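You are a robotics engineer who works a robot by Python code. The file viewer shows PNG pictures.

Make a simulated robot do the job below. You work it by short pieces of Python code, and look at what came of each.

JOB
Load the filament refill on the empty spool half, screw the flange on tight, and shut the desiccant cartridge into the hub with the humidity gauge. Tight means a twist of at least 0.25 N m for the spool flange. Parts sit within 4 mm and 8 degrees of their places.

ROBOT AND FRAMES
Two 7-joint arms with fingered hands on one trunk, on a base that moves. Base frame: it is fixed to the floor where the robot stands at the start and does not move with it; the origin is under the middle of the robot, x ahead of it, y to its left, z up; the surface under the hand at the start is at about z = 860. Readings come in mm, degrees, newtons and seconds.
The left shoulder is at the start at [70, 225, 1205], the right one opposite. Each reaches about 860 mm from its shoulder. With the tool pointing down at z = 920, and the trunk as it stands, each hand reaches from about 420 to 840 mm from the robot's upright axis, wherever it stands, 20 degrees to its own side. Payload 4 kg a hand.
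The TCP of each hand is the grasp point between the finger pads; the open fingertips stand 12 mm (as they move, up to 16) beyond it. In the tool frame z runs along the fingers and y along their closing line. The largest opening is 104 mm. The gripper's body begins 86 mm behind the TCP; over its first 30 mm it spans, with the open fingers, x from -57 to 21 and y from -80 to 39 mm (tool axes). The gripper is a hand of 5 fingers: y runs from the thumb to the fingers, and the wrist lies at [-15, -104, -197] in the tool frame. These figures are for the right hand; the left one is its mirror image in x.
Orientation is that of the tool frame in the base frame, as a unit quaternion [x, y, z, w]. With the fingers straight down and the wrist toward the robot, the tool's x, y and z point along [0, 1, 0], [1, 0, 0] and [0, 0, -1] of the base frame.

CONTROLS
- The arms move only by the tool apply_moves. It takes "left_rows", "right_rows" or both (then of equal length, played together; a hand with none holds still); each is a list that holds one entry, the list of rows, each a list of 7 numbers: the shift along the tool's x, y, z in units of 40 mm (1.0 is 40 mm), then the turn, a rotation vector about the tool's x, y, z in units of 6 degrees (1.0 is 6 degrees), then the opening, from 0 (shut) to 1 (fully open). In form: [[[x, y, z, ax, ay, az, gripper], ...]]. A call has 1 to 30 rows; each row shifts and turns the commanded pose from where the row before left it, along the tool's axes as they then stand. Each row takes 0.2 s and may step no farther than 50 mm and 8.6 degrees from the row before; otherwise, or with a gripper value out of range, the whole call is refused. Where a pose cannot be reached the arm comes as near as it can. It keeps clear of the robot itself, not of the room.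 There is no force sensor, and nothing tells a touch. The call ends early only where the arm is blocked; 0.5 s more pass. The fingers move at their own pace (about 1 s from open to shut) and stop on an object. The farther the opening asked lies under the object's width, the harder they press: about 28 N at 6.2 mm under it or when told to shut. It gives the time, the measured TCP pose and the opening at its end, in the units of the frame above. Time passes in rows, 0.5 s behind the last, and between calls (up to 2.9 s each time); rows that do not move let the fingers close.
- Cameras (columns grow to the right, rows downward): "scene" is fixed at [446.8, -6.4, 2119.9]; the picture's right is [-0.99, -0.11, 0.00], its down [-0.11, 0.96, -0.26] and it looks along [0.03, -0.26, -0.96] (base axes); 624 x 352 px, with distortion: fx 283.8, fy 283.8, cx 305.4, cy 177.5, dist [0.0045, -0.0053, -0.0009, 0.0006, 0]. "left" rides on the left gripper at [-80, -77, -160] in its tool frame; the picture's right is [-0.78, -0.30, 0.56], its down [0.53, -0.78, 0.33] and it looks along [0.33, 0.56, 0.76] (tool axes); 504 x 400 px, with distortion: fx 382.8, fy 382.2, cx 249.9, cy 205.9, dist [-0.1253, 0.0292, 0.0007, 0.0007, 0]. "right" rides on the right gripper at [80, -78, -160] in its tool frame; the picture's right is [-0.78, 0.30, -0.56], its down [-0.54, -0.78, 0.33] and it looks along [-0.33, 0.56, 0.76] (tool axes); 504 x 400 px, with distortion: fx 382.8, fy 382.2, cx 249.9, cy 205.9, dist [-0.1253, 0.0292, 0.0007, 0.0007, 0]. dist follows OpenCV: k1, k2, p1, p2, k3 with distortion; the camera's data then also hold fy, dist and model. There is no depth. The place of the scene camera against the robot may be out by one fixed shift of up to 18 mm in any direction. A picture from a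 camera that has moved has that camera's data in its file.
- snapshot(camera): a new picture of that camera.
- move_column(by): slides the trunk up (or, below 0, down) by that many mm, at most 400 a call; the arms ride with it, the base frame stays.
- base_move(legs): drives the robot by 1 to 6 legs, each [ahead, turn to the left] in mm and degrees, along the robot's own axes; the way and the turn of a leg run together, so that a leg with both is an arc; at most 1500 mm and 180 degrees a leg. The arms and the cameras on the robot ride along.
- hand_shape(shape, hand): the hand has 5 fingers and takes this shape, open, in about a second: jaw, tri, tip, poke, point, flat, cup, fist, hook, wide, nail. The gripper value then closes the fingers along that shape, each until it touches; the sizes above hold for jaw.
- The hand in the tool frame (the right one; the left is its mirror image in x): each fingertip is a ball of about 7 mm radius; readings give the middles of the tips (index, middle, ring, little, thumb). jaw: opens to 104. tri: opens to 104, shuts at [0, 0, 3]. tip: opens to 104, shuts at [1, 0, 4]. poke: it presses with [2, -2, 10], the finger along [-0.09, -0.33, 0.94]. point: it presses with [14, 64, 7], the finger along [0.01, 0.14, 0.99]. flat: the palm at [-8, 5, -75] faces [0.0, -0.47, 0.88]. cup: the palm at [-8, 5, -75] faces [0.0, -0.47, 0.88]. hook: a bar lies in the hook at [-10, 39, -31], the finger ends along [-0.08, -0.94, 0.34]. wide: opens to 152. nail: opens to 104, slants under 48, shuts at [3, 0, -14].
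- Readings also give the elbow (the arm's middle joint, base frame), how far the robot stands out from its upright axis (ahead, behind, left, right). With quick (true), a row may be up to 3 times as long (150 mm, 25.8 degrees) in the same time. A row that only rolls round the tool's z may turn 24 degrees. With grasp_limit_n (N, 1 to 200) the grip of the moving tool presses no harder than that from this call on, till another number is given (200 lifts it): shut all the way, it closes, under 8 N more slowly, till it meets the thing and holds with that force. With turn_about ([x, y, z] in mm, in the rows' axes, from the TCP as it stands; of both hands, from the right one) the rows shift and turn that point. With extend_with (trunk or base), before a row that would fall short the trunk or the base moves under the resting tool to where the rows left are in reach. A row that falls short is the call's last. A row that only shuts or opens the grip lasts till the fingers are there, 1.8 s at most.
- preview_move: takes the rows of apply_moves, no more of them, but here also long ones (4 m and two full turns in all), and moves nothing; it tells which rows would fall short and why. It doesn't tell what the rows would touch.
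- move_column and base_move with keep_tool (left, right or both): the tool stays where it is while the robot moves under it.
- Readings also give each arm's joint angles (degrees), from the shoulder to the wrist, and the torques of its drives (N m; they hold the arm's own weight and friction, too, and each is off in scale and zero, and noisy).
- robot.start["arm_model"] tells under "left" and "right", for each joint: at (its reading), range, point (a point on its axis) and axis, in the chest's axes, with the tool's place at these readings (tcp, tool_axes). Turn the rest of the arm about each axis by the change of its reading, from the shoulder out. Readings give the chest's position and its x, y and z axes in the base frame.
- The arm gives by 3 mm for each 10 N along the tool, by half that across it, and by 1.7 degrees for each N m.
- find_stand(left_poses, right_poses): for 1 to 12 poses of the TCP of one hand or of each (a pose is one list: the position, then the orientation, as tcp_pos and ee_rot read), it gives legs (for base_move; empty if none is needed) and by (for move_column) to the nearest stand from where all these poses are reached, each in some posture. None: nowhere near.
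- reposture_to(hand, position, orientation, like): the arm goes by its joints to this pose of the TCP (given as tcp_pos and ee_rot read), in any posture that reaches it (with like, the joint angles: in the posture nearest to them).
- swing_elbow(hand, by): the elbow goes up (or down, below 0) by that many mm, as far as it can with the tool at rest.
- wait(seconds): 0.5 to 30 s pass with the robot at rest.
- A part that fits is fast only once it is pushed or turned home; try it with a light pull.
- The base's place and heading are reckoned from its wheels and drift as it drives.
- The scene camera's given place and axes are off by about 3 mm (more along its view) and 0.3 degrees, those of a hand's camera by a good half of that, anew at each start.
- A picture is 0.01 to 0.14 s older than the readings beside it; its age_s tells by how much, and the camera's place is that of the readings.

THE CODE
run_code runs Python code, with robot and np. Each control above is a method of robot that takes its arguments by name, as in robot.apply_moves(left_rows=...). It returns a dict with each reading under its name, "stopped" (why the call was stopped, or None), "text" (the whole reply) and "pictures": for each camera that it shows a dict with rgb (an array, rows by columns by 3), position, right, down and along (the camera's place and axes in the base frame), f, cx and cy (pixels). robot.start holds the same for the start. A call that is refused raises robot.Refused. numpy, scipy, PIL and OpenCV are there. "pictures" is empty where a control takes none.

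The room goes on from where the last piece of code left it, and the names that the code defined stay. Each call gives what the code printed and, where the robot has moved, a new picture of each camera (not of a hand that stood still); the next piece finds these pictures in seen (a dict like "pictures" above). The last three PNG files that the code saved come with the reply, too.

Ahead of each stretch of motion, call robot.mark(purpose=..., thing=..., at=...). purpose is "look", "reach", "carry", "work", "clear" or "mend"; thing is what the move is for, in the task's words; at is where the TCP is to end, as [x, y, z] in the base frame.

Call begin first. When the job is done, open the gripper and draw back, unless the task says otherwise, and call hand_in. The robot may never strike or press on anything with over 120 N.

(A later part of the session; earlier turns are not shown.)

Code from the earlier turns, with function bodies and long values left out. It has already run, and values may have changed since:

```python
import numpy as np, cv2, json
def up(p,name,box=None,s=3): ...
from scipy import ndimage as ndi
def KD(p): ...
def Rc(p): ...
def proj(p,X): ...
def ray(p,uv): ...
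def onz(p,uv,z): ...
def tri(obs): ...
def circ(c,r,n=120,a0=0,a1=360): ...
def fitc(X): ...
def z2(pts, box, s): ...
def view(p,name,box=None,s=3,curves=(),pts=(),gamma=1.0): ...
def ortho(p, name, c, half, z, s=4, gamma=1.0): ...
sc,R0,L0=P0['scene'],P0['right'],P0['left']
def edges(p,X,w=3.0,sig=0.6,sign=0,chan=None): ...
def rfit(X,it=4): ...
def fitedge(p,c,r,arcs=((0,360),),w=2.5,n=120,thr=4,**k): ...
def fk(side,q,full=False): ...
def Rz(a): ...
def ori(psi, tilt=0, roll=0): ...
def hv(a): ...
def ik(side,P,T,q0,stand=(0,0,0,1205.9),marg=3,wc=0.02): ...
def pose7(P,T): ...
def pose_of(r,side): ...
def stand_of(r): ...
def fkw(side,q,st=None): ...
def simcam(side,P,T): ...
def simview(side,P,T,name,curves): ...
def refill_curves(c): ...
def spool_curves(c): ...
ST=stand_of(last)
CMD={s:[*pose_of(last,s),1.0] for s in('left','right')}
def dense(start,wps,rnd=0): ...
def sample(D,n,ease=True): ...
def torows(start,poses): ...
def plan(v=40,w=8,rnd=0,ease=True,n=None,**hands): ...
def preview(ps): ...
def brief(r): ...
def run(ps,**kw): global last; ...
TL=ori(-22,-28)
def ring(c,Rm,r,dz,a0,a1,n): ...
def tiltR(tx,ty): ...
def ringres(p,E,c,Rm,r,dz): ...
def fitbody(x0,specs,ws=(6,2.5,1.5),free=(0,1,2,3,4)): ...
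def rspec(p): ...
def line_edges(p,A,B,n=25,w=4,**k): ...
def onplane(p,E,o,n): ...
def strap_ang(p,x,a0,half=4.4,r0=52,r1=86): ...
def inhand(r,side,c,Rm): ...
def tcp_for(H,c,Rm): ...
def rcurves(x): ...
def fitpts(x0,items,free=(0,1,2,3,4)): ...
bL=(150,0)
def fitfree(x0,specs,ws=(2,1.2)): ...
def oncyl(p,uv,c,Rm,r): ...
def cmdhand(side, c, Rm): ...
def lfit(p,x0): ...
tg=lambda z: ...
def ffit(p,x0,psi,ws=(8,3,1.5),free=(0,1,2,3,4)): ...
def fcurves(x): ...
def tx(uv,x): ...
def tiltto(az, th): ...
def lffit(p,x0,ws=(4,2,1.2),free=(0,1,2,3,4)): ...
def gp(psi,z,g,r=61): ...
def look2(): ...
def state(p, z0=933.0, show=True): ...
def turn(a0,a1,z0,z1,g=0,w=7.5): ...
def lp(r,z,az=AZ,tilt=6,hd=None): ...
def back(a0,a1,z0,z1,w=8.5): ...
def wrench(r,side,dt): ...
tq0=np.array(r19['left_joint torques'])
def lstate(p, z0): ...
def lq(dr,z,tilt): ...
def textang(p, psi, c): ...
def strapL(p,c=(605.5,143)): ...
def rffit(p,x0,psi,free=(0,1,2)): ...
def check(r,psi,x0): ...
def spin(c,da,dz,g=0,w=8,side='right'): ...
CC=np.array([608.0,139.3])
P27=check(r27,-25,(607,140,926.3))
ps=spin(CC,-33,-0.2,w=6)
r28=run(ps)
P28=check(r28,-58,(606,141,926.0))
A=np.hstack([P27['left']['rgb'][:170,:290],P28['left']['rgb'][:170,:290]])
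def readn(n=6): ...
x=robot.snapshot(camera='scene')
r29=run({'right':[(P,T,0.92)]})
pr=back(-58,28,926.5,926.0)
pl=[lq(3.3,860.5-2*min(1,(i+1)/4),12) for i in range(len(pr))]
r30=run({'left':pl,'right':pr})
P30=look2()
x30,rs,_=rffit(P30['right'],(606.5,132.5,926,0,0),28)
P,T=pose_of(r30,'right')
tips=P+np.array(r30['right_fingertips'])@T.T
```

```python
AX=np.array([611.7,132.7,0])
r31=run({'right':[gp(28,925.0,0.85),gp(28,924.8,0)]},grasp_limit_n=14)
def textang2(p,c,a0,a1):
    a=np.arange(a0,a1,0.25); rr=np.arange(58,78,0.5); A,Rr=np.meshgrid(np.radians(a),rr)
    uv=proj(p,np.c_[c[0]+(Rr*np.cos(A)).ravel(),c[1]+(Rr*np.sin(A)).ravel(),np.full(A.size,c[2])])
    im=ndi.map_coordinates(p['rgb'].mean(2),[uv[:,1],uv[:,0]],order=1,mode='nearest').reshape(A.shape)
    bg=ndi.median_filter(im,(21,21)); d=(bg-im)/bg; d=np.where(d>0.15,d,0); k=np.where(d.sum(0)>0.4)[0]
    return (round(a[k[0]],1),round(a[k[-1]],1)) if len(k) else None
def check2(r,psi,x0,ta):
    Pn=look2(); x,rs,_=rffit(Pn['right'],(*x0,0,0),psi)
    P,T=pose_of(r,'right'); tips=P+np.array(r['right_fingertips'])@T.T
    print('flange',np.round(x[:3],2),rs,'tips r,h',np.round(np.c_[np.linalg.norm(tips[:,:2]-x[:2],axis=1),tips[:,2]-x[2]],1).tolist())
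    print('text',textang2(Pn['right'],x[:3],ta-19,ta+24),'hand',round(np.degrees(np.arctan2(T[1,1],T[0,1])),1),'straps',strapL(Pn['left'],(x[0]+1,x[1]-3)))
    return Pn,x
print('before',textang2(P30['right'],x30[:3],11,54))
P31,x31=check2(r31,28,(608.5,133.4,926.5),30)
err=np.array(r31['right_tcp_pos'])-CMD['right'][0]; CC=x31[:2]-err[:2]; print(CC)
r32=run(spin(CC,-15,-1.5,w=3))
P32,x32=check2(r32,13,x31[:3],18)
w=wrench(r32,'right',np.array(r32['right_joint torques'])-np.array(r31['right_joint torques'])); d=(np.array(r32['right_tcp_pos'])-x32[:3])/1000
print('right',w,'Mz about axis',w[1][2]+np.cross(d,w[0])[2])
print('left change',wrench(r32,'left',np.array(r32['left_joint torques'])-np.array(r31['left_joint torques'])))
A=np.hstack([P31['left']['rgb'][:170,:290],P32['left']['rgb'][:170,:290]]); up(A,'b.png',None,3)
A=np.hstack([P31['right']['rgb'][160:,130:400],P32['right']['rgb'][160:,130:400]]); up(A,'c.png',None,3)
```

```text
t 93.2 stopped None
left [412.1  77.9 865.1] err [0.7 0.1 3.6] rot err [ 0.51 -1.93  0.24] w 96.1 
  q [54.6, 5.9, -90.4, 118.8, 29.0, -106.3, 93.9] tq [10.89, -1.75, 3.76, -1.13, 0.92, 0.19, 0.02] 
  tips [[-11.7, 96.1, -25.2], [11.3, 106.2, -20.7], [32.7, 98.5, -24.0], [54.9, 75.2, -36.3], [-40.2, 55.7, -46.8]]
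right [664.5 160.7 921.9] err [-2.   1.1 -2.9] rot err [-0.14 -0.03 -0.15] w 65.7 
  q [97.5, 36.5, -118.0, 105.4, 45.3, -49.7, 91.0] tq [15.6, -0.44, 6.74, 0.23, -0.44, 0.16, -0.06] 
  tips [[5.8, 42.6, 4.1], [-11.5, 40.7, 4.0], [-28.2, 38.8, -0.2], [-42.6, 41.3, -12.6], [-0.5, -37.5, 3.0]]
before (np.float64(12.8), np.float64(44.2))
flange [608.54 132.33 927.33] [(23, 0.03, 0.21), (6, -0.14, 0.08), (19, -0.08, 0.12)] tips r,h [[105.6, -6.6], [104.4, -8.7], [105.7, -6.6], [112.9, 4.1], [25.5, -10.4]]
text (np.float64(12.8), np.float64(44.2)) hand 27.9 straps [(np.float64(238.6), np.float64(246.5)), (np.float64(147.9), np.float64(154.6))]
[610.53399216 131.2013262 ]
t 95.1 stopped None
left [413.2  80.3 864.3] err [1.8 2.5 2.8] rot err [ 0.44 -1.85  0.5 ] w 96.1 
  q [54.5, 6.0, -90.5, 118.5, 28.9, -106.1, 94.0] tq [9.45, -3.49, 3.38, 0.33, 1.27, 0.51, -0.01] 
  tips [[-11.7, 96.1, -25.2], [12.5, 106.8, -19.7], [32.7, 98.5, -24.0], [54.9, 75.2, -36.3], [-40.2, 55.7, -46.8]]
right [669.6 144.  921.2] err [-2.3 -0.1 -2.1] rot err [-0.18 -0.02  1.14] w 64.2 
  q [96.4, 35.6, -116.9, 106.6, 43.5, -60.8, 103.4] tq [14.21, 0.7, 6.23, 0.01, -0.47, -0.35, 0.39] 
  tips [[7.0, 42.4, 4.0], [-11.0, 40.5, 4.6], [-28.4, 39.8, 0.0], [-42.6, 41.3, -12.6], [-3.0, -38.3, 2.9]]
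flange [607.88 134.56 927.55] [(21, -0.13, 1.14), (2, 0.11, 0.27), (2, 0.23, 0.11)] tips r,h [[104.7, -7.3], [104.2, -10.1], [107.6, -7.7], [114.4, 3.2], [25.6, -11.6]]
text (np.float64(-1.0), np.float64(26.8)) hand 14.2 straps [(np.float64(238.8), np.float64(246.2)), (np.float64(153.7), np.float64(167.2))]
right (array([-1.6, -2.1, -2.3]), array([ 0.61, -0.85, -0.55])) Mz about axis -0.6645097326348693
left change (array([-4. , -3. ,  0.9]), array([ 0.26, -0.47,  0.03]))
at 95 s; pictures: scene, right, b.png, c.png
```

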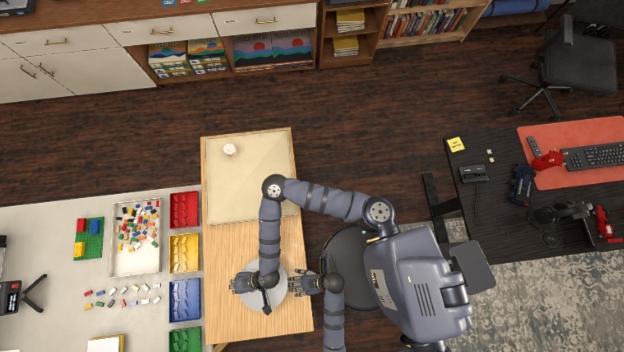

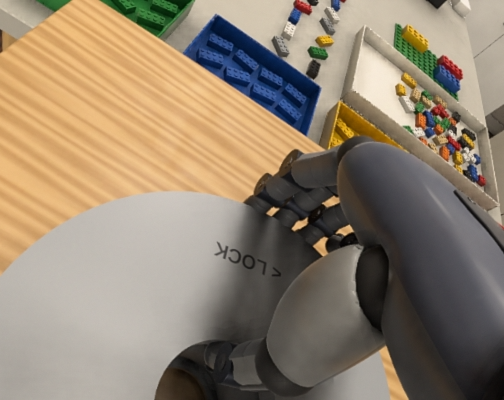

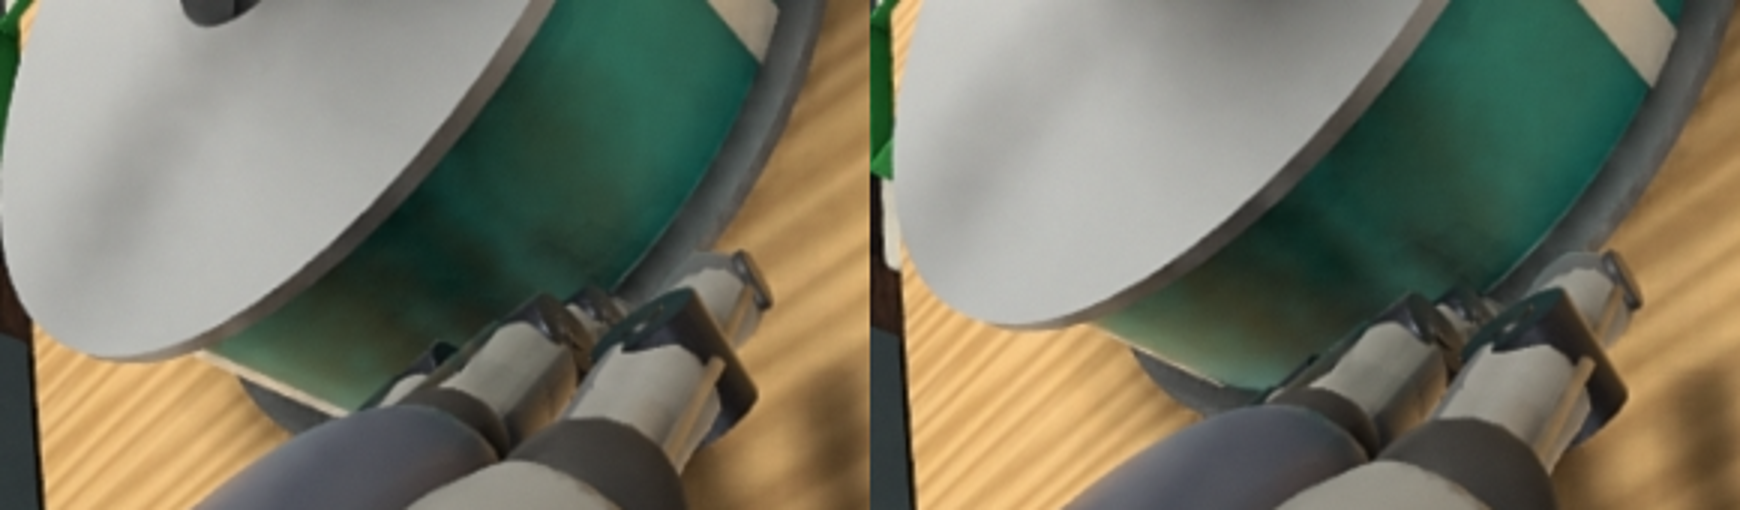

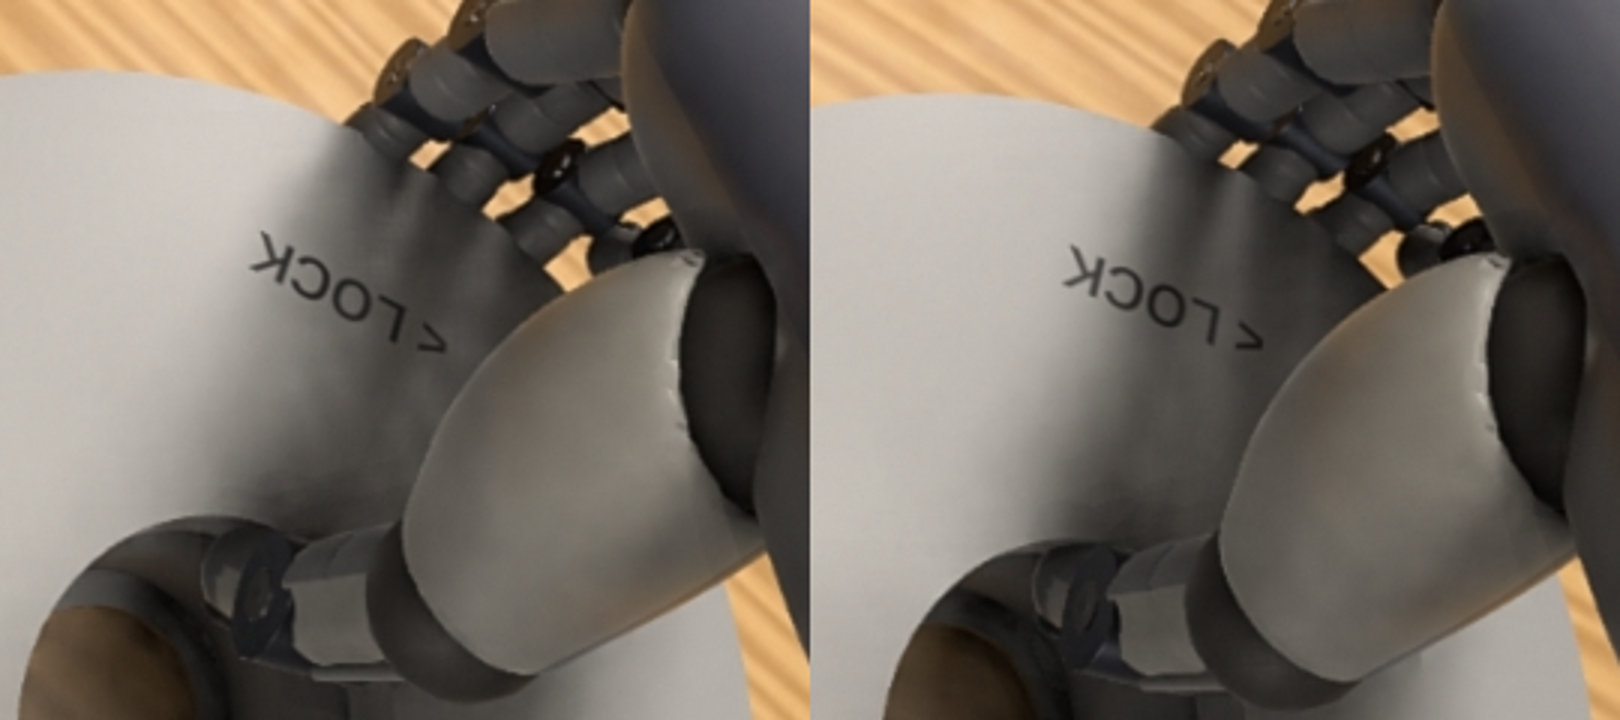

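```python
sc2=dict(sc); sc2['position']=sc['position']+np.array([9,-2,0])
# cartridge from the start view and the two later views
R28=P28['right']; view(R28,'a.png',(355,0,415,35),18)
ctop=z2([(575,220),(680,250),(470,290),(425,400),(460,530),(545,650),(855,510),(820,600)],(230,130),16)
cbot=z2([(222,520),(245,630),(310,740),(370,800)],(230,130),16)
for z in (898,902,906): print('top',z,fitc(onz(R0,ctop,z)))
print('bot',fitc(onz(R0,cbot,865)))
CA=np.array([860,-444,912.])
Tc=ori(55,0,-28); Ph=CA+[0,0,85]
P,T,_=CMD['right']
PL=np.array([455,252,932.])
lw=[lq(1,878,12),lp(114,897,az=190,tilt=8,hd=11),lp(124,917,az=165,tilt=8,hd=-6),lp(124,957,az=142,tilt=-8,hd=-20),(PL,TL,1.0)]
pl=plan(v=30,w=7,rnd=10,left=lw)['left']
CMD['right'][2]=0.92
pr=[(P,T,0.92)]+plan(v=45,w=8,rnd=25,right=[(P+[0,0,45],T,0.9),(P+[20,-80,90],ori(20,0,0),0.7),(Ph+[-40,100,20],ori(48,0,-22),0.5),(Ph,Tc,0.45)])['right']
print(len(pl),len(pr)); n=max(len(pl),len(pr)); pl+= [pl[-1]]*(n-len(pl)); pr+=[pr[-1]]*(n-len(pr))
ps={'left':pl,'right':pr}; preview(ps)
print(ik('right',CA,Tc,[60,60,-60,50,120,-60,-60],ST))
```

```text
top 898 (array([ 864.8210573 , -446.96402016]), np.float64(26.69068409911254), np.float64(1.4328670582994303))
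top 902 (array([ 860.95375233, -445.1811359 ]), np.float64(26.43912251476573), np.float64(1.4193621849884552))
top 906 (array([ 857.08644736, -443.39825164]), np.float64(26.187560930411045), np.float64(1.4058573116774729))
bot (array([ 866.65099681, -448.60825037]), np.float64(31.003912689575003), np.float64(0.02811193187472046))
14 18
18 rows: every row is in reach
left fingertips at the last pose, as now bent (base frame): [[518.0, 215.0, 999.0], [537.0, 232.0, 1000.0], [536.0, 255.0, 999.0], [520.0, 285.0, 999.0], [464.0, 205.0, 1000.0]]
right fingertips at the last pose, as now bent (base frame): [[878.0, -406.0, 991.0], [890.0, -417.0, 1000.0], [901.0, -424.0, 1011.0], [908.0, -428.0, 1029.0], [839.0, -476.0, 997.0]]
(array([ 23.85811121,  69.84736726, -10.19592648,  48.99835211,
        95.82476604, -52.64649445, -85.21200583]), np.float64(0.01600355476331568))
at 95 s; pictures: scene, a.png
```

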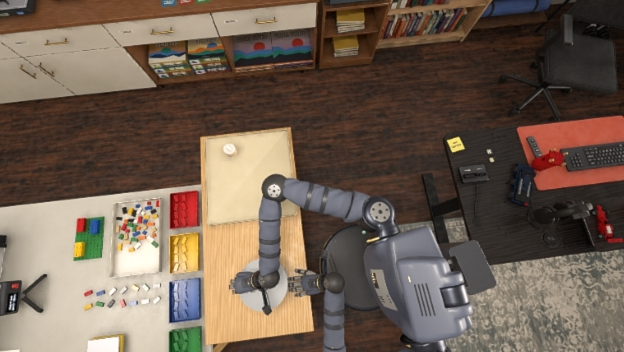

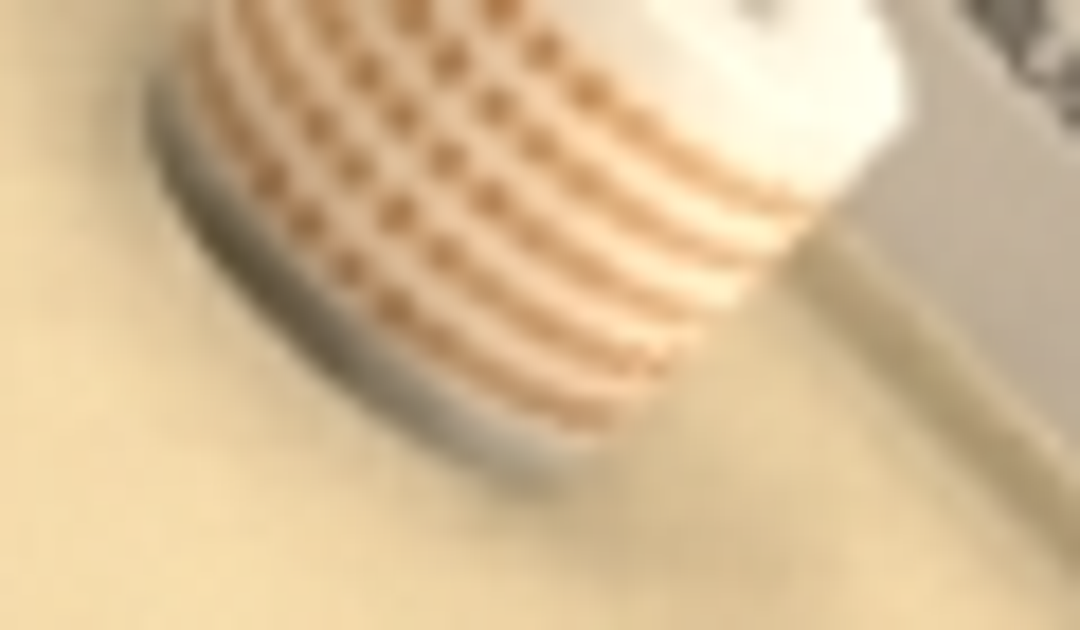

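```python
robot.mark(purpose="clear",thing="spool flange",at=list(map(float,P+[0,0,45])))
ps={'left':[pl[0]]+pl,'right':[pr[0]]+pr}
robot.mark(purpose="reach",thing="desiccant cartridge",at=list(map(float,CA)))
r33=run(ps)
r=robot.hand_shape(shape="tip",hand="right"); last=r; r33=r; brief(r)
P33=look2()
view(P33['right'],'a.png',(0,130,400,400),4)
view(P33['left'],'b.png',(150,0,480,280),4)
```

```text
t 99.5 stopped None
left [454.  252.1 931.4] err [-1.   0.1 -0.6] rot err [-0.21  0.21  0.1 ] w 96.1 
  q [52.9, 59.1, -85.0, 133.5, 4.9, -33.4, 61.2] tq [11.06, 3.67, 5.84, 2.6, 0.03, 0.58, 0.01] 
  tips [[-11.7, 96.1, -25.2], [9.8, 106.1, -19.6], [32.7, 98.5, -24.0], [54.9, 75.2, -36.3], [-40.2, 55.7, -46.8]]
right [ 859.2 -443.2  997.1] err [-0.8  0.8  0.1] rot err [-0.44 -0.02  0.1 ] w 47.5 
  q [105.6, 83.7, -116.5, 54.7, 126.4, -44.4, -84.3] tq [8.49, -4.5, 6.45, -0.35, 0.41, 0.73, 0.09] 
  tips [[5.9, 30.3, 4.1], [-10.7, 31.1, 3.8], [-27.6, 30.9, 0.5], [-43.4, 32.7, -11.9], [-0.2, -31.3, 3.6]]
t 100.4 stopped None
left [454.1 252.2 931.5] err [-0.9  0.2 -0.5] rot err [-0.21  0.21  0.1 ] w 96.1 
  q [53.0, 59.2, -85.0, 133.5, 5.0, -33.4, 61.2] tq [10.71, 3.5, 5.79, 2.27, -0.01, 0.65, 0.01] 
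  tips [[-11.7, 96.1, -25.2], [9.8, 106.1, -19.6], [32.7, 98.5, -24.0], [54.9, 75.2, -36.3], [-40.2, 55.7, -46.8]]
right [ 859.6 -441.3  998.3] err [-0.4  2.7  1.3] rot err [-0.44 -0.02  0.1 ] w 96.5 
  q [105.6, 83.7, -116.4, 54.7, 126.3, -44.4, -84.2] tq [8.05, -4.74, 6.59, -0.6, 0.53, 0.65, 0.02] 
  tips [[0.3, 57.0, 3.0], [-9.2, -3.7, -42.7], [-24.1, -7.8, -51.4], [-35.9, -9.1, -56.7], [-0.3, -58.1, 1.2]]
at 102 s; pictures: scene, right, left, a.png, b.png
```

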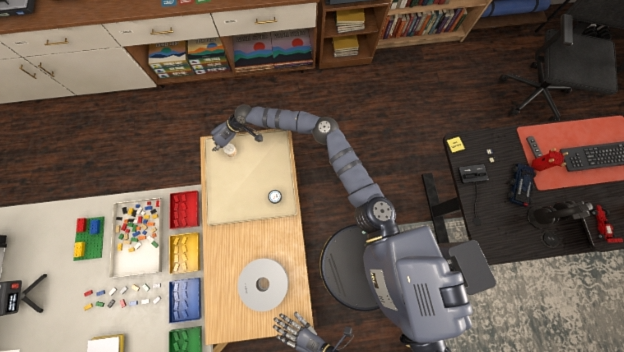

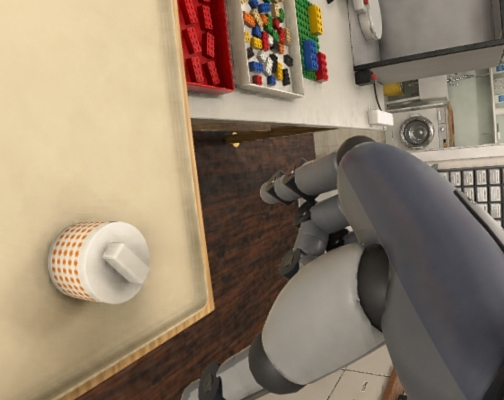

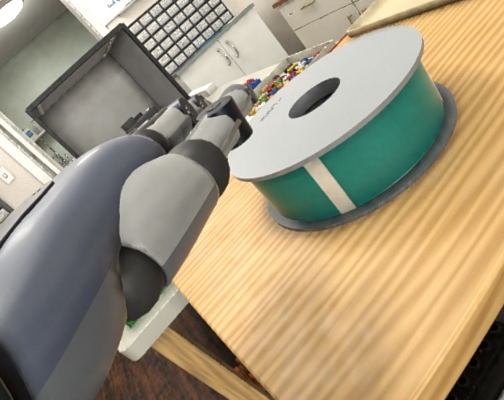

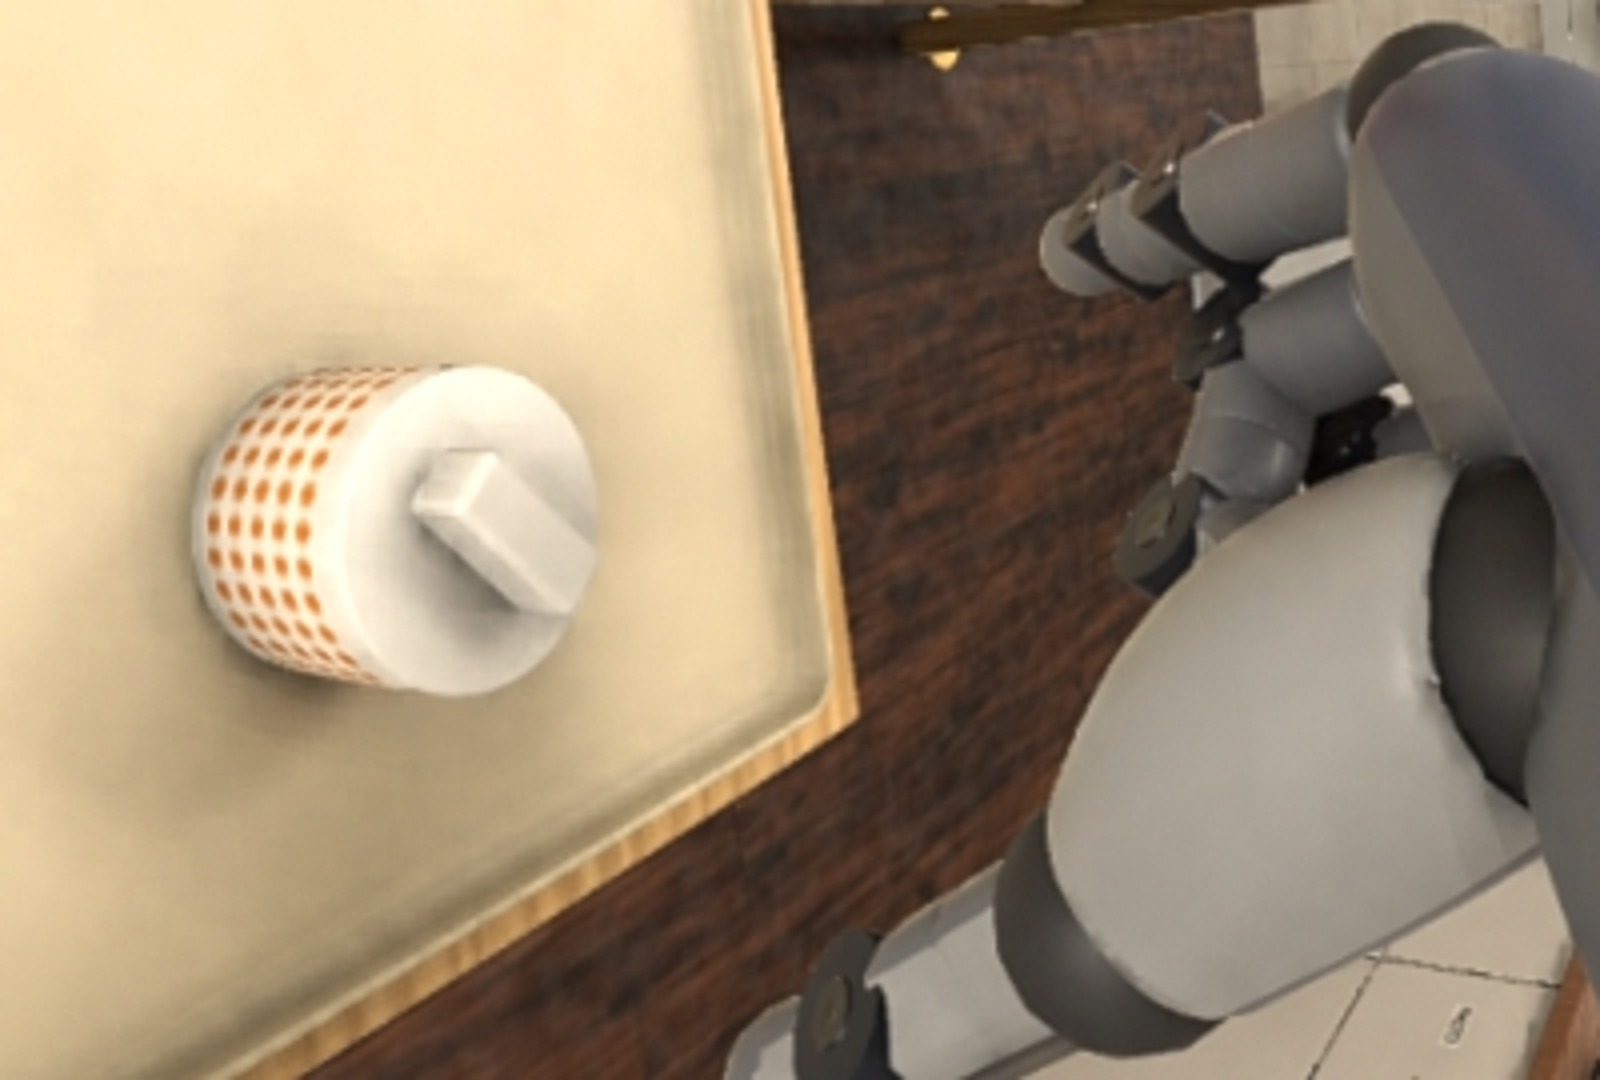

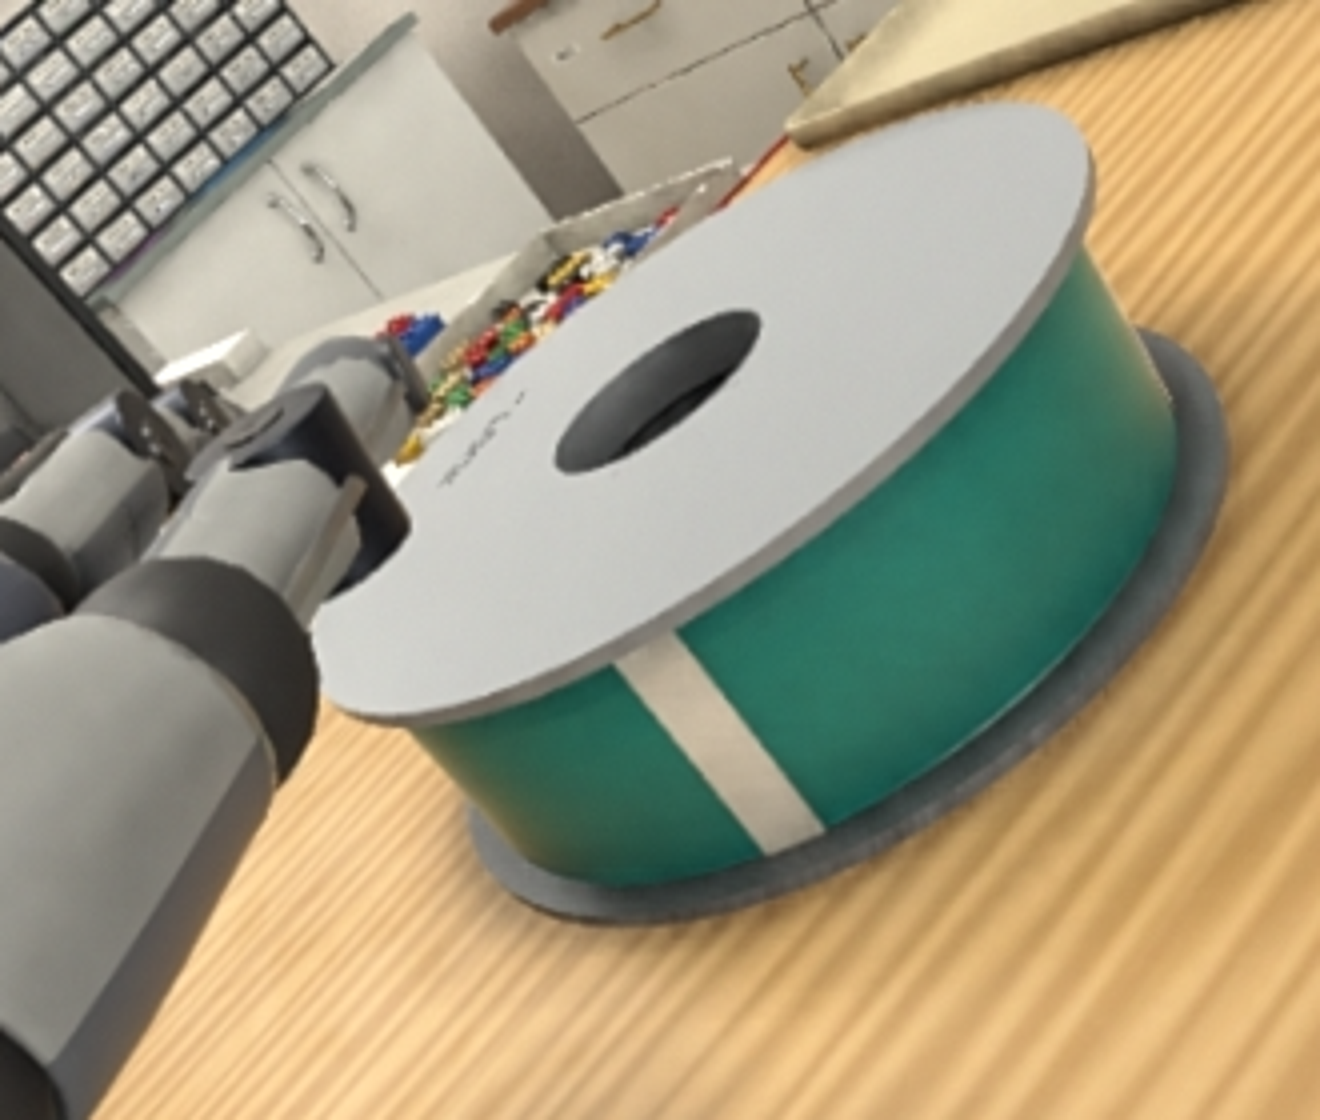

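```python
R33,L33=P33['right'],P33['left']
bc=(40,210)
view(R33,'a.png',(40,210,160,315),11)
ct=z2([(470,365),(540,385),(585,445),(598,520),(545,655),(460,696),(390,675),(352,605),(345,520),(365,440),(410,385)],(0,130),4)
cb=z2([(192,530),(203,470),(230,420),(200,590),(235,640)],(0,130),4)
for z in (896,899,902,905): print('top',z,fitc(onz(R33,ct,z)))
for z in (863,865,867): print('bot',z,fitc(onz(R33,cb,z)))
tb=z2([(495,451),(458,510),(570,614),(600,553)],(0,130),4)
for z in (908,911,914,917):
    X=onz(R33,tb,z); d=(X[2]+X[3]-X[0]-X[1])/2; print('tab',z,np.round(X.mean(0),1),round(np.linalg.norm(d),1),round(np.degrees(np.arctan2(d[1],d[0])),1),round(np.linalg.norm(X[0]-X[1]),1))
print(tri([(R33,tb.mean(0)),(R0,z2([(608,385),(650,490),(790,322),(845,415)],(230,130),16).mean(0))]))
rimL=z2([(312,640),(360,700),(450,706),(580,660),(720,585),(850,485),(960,365),(1050,245),(1088,160),(1060,112),(1000,100),(900,122),(780,178),(640,275),(520,378)],bL,4)
holL=z2([(556,455),(580,410),(650,350),(720,315),(755,312),(760,335),(720,388),(650,445),(590,473)],bL,4)
xl33,res=fitpts((610,127,927,0,0),[(L33,rimL,100,0),(L33,holL,27.3,0)],free=(0,1,2)); print(np.round(xl33,2),res)
```

```text
top 896 (array([ 864.57147854, -440.51479173]), np.float64(27.189228060388853), np.float64(0.447812525398473))
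top 899 (array([ 862.05914078, -440.25108037]), np.float64(26.78899408501606), np.float64(0.4412205843965486))
top 902 (array([ 859.54680302, -439.98736901]), np.float64(26.388760109638902), np.float64(0.4346286433946502))
top 905 (array([ 857.03446526, -439.72365765]), np.float64(25.988526134244854), np.float64(0.4280367023927183))
bot 863 (array([ 858.76769303, -440.46315427]), np.float64(26.4326550166237), np.float64(0.163294004097566))
bot 865 (array([ 857.37522941, -440.31228303]), np.float64(26.2094062411488), np.float64(0.16191483176558896))
bot 867 (array([ 855.98276579, -440.1614118 ]), np.float64(25.986157465680098), np.float64(0.16053565943342935))
tab 908 [ 865.5 -440.7  908. ] 29.4 -37.1 11.4
tab 911 [ 862.8 -440.4  911. ] 29.0 -37.1 11.3
tab 914 [ 860.1 -440.2  914. ] 28.5 -37.1 11.1
tab 917 [ 857.4 -439.9  917. ] 28.0 -37.1 10.9
(array([ 845.61442173, -438.29003341,  930.38180302]), [array([ 0.74, -0.16]), array([-0.12,  0.26])])
[612.59 119.23 925.38   0.     0.  ] [-1.4  1.9 -0.5 -0.9 -1.9 -1.   2.2  2.2 -0.8 -0.8 -0.8 -0.5  0.2  2.2
  3.3 -0.7 -0.7 -0.3  0.1 -0.2  0.1  0.5 -0.1 -0.5]
at 102 s; pictures: a.png
```

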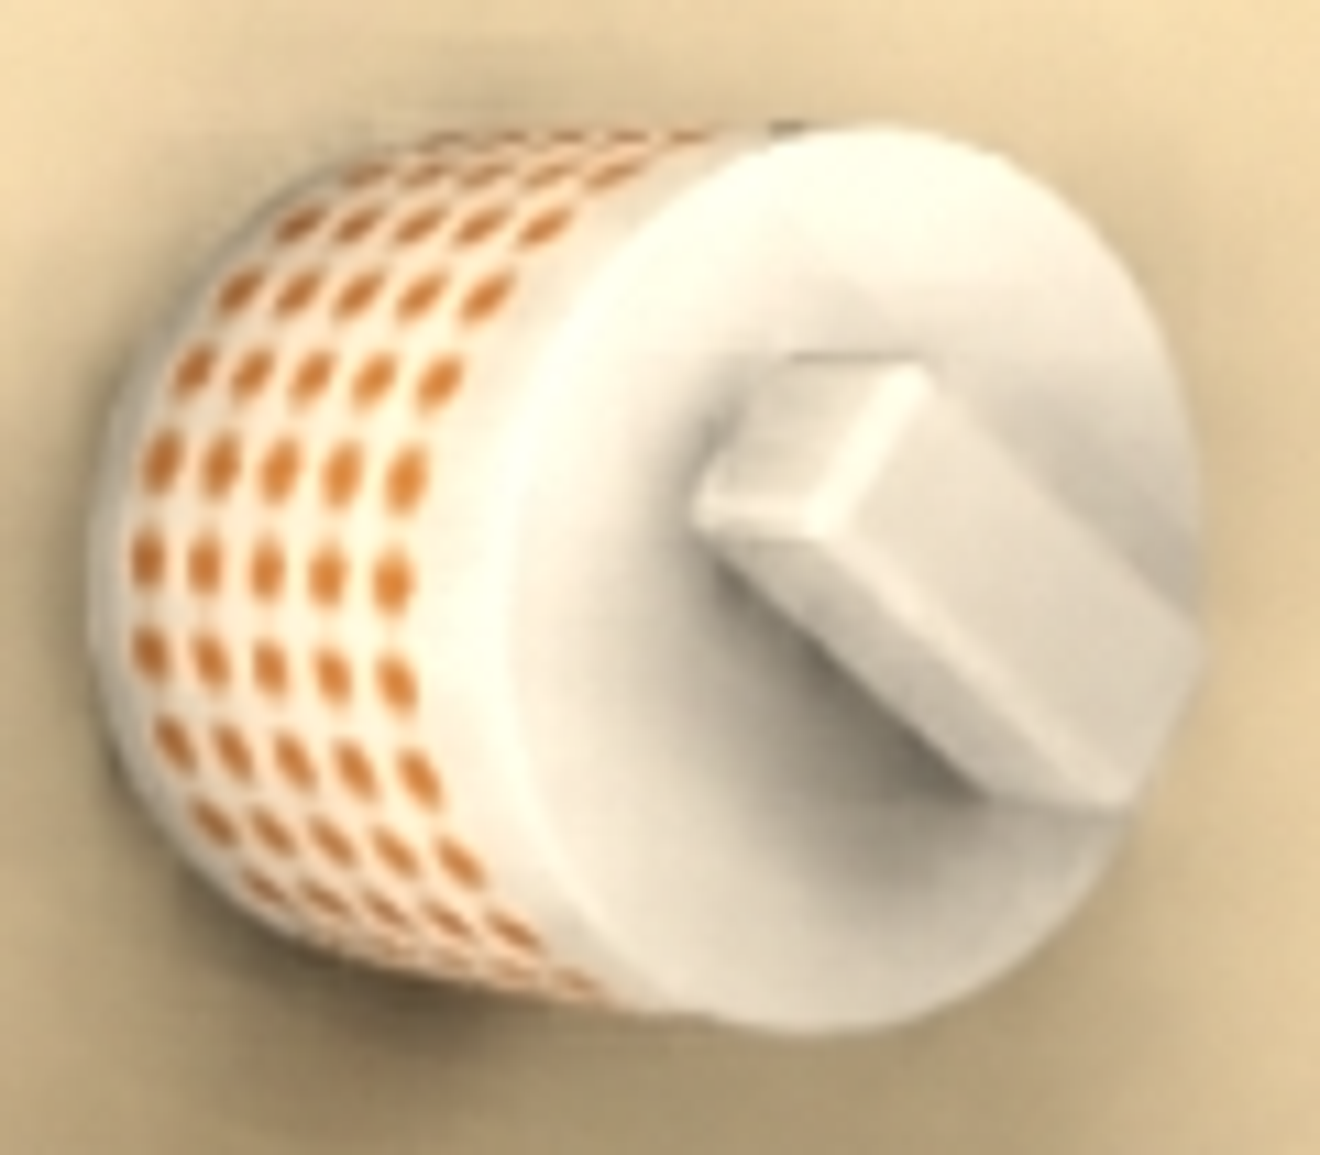

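```python
CMD['right'][2]=1.0
CA=np.array([857.2,-440.1,912.5]); Tc=ori(53,0,-28)
Pc=CA-Tc@np.array([0.5,0,3.8])+np.array([0.5,-1.2,0])
robot.mark(purpose="reach",thing="desiccant cartridge",at=list(map(float,Pc)))
ps=plan(v=18,w=5,rnd=8,right=[(Pc+[0,0,35],Tc,0.36),(Pc,Tc,0.33)]); preview(ps)
r34=run(ps)
R34=robot.snapshot(camera='right')['pictures']['right']
P,T=pose_of(r34,'right'); tips=P+np.array(r34['right_fingertips'])@T.T; print(np.round(tips,1))
def tabbox(c,a,Rm=np.eye(3)):
    u=Rm@hv(a)*14;v=Rm@hv(a+90)*5.5; q=[c+u+v,c+u-v,c-u-v,c-u+v,c+u+v]; return np.vstack([np.linspace(q[i],q[i+1],15) for i in range(4)])
view(R34,'a.png',(80,180,340,400),5,curves=[circ((857.2,-440.1,905),26),tabbox(np.array([857.2,-440.1,917.3]),-37),circ((857.2,-440.1,865.5),26)],pts=tips[[0,4]])
```

```text
7 rows: every row is in reach
right fingertips at the last pose, as now bent (base frame): [[891.0, -394.0, 914.0], [841.0, -434.0, 963.0], [847.0, -443.0, 977.0], [852.0, -448.0, 988.0], [819.0, -488.0, 916.0]]
t 105.5 stopped None
left [454.1 252.2 931.5] err [-0.9  0.2 -0.5] rot err [-0.21  0.21  0.1 ] w 96.1 
  q [54.4, 59.5, -85.1, 134.3, 6.6, -34.0, 60.7] tq [10.42, 3.23, 5.84, 1.62, -0.15, 0.73, 0.03] 
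  tips [[-11.7, 96.1, -25.2], [9.8, 106.1, -19.6], [32.7, 98.5, -24.0], [54.9, 75.2, -36.3], [-40.2, 55.7, -46.8]]
right [ 855.2 -440.5  917.3] err [-1.4 -0.   1.2] rot err [-0.43  0.1   0.25] w 34.9 
  q [90.6, 81.9, -114.9, 54.2, 139.7, -33.8, -91.7] tq [8.02, -0.21, 5.98, -1.31, 0.41, 0.52, 0.01] 
  tips [[-0.9, 25.0, 3.8], [-8.7, -4.1, -48.0], [-24.8, -7.0, -56.4], [-36.9, -8.4, -61.5], [0.0, -25.6, 2.8]]
[[ 872.2 -422.   914.2]
 [ 840.9 -434.6  963.7]
 [ 847.4 -442.9  978.8]
 [ 853.3 -448.9  989. ]
 [ 840.9 -461.8  915. ]]
at 106 s; pictures: scene, right, a.png
```

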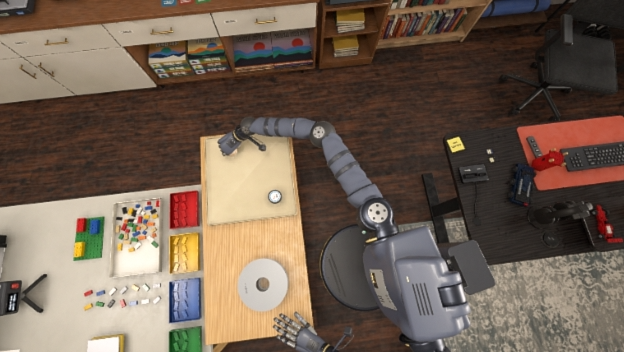

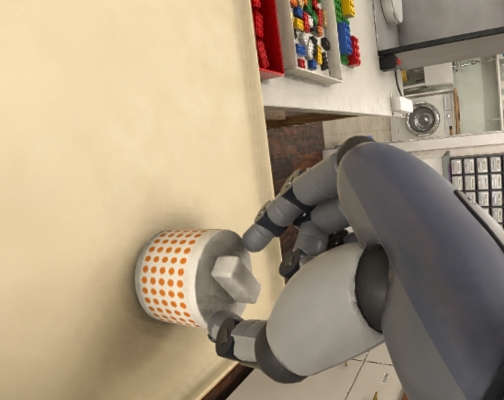

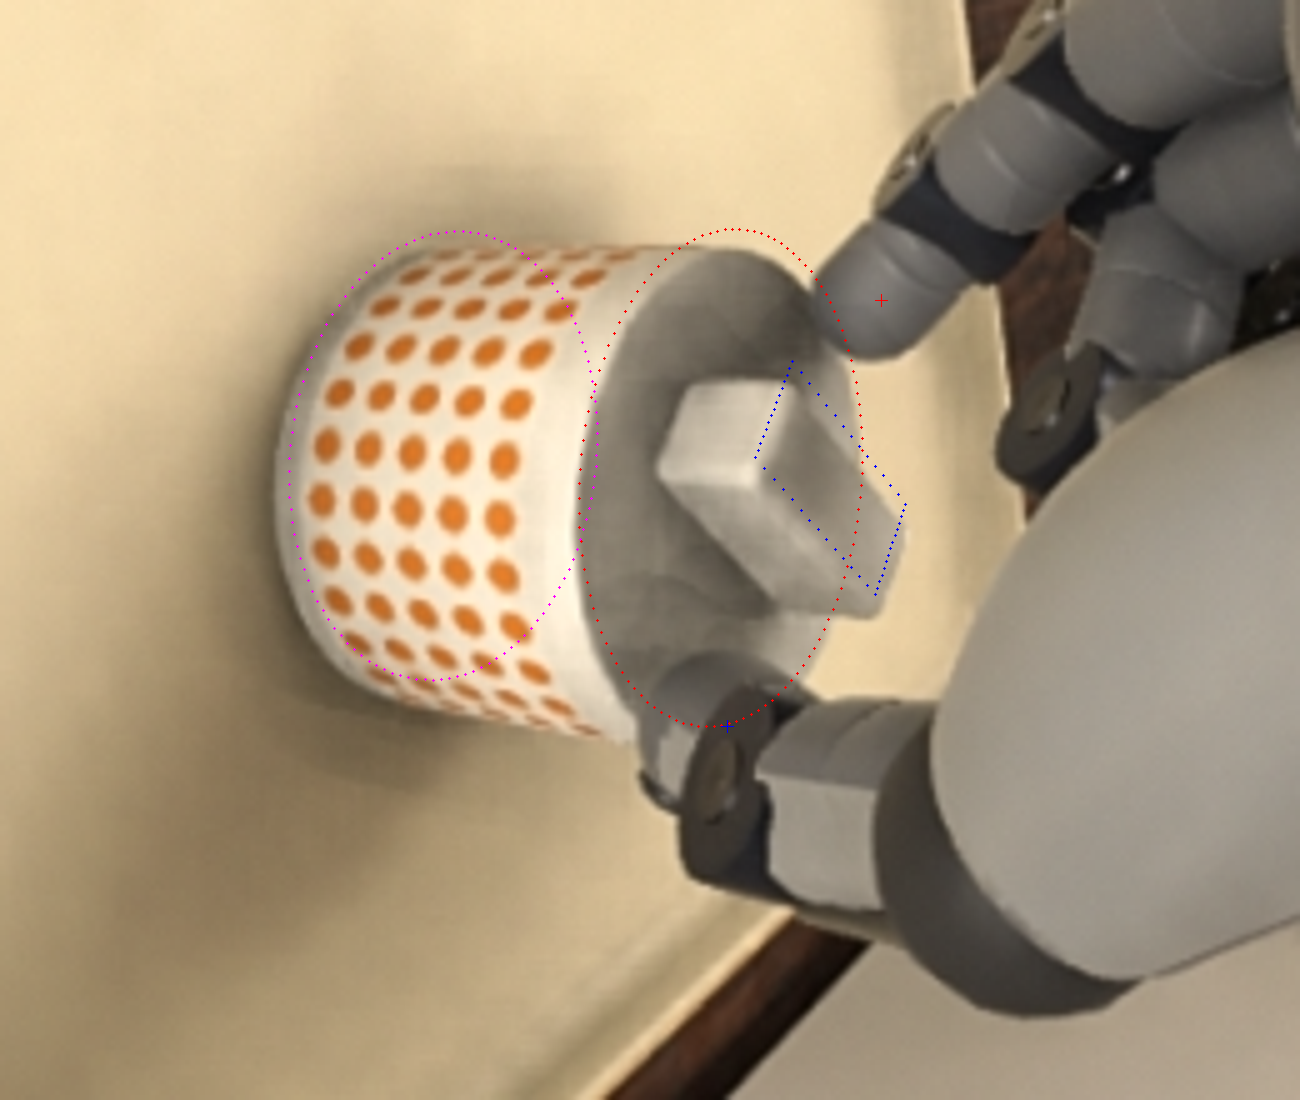

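```python
b34=(80,180)
tb34=z2([(792,382),(755,484),(874,616),(907,528)],b34,5)
tb33=z2([(925,362),(820,537),(1125,806),(1210,645)],bc,11)
for i in range(4): print(tri([(R33,tb33[i]),(R34,tb34[i])]))
ct34=z2([(730,247),(790,275),(835,340),(852,410),(830,640),(620,700),(585,610),(577,520),(592,410),(630,315),(680,262)],b34,5)
cb34=z2([(275,490),(285,400),(325,315),(285,580),(320,650),(370,692)],b34,5)
for z in (902,904,906): print('top',z,fitc(onz(R34,ct34,z)))
for z in (862,864,866): print('bot',z,fitc(onz(R34,cb34,z)))
```

```text
(array([ 848.64094809, -428.18422597,  917.98689793]), [array([-0.43,  1.76]), array([ 0.4 , -2.16])])
(array([ 841.34150816, -437.350695  ,  918.48016945]), [array([-0.51,  1.76]), array([ 0.48, -2.19])])
(array([ 863.24381286, -453.58096292,  918.5723316 ]), [array([-0.59,  1.86]), array([ 0.54, -2.26])])
(array([ 868.72687731, -444.87836911,  919.53134167]), [array([-0.6 ,  2.08]), array([ 0.55, -2.52])])
top 902 (array([ 860.94965384, -443.10222555]), np.float64(26.729164082008364), np.float64(0.385704219313929))
top 904 (array([ 858.06780314, -442.61948756]), np.float64(26.278038949833082), np.float64(0.37919444346053155))
top 906 (array([ 855.18595244, -442.13674958]), np.float64(25.826913817646826), np.float64(0.37268466760712654))
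bot 862 (array([ 859.79779698, -442.30099363]), np.float64(27.621100434113558), np.float64(0.12195977405408191))
bot 864 (array([ 857.65776168, -441.95019245]), np.float64(27.272569198324927), np.float64(0.1204208494605369))
bot 866 (array([ 855.51772639, -441.59939127]), np.float64(26.92403796257744), np.float64(0.11888192486672346))
at 106 s; pictures: none, as the robot has not moved
```

```python
Pc2=Pc+[-0.4,-0.2,-2.2]
r=run({'right':[(Pc2,Tc,0.25),(Pc2,Tc,0.0)]},grasp_limit_n=10)
robot.mark(purpose="carry",thing="desiccant cartridge",at=[610,122,925])
r35=run(plan(v=15,right=[(Pc2+[0,0,40],Tc,0)]))
R35=robot.snapshot(camera='right')['pictures']['right']
P,T=pose_of(r35,'right'); tips=P+np.array(r35['right_fingertips'])@T.T; print(np.round(tips,1))
view(R35,'a.png',(80,180,340,400),5,pts=tips[[0,4]])
```

```text
t 106.8 stopped None
left [453.9 252.4 931.4] err [-1.1  0.4 -0.6] rot err [-0.21  0.21  0.1 ] w 96.1 
  q [54.3, 59.5, -85.1, 134.3, 6.6, -34.0, 60.7] tq [10.65, 2.65, 6.22, 2.12, -0.14, 0.61, 0.02] 
  tips [[-11.7, 96.1, -25.2], [9.8, 106.1, -19.6], [32.7, 98.5, -24.0], [54.9, 75.2, -36.3], [-40.2, 55.7, -46.8]]
right [ 853.4 -440.3  916.6] err [-2.8  0.4  2.7] rot err [-0.53 -0.1   0.38] w 28.9 
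  q [90.2, 81.9, -114.8, 54.3, 140.0, -33.6, -92.1] tq [7.55, -0.03, 5.31, -1.19, 0.23, 0.4, 0.05] 
  tips [[0.2, 20.9, 3.9], [-8.8, -3.7, -52.9], [-25.1, -6.6, -59.5], [-35.8, -7.8, -65.6], [-0.5, -24.1, 3.5]]
t 107.9 stopped None
left [454.1 252.1 931.5] err [-0.9  0.1 -0.5] rot err [-0.21  0.21  0.1 ] w 96.1 
  q [54.4, 59.5, -85.1, 134.3, 6.6, -34.0, 60.7] tq [10.54, 3.05, 5.81, 2.09, -0.09, 0.64, 0.03] 
  tips [[-11.7, 96.1, -25.2], [9.8, 106.1, -19.6], [32.7, 98.5, -24.0], [54.9, 75.2, -36.3], [-40.2, 55.7, -46.8]]
right [ 855.2 -440.3  954.9] err [-1.   0.4  1. ] rot err [-0.43  0.1   0.25] w 29.0 
  q [96.6, 84.2, -112.7, 56.7, 128.5, -38.5, -83.9] tq [8.02, -2.57, 6.99, -1.1, 0.54, 0.67, -0.04] 
  tips [[0.2, 20.9, 3.9], [-8.9, -2.0, -58.1], [-24.7, -5.6, -65.9], [-37.6, -5.9, -70.2], [-0.5, -24.1, 3.5]]
[[ 869.  -424.6  951.2]
 [ 838.5 -429.9 1010.3]
 [ 844.7 -438.8 1024.7]
 [ 852.  -444.6 1034.6]
 [ 842.4 -460.9  952.2]]
at 108 s; pictures: scene, right, a.png
```

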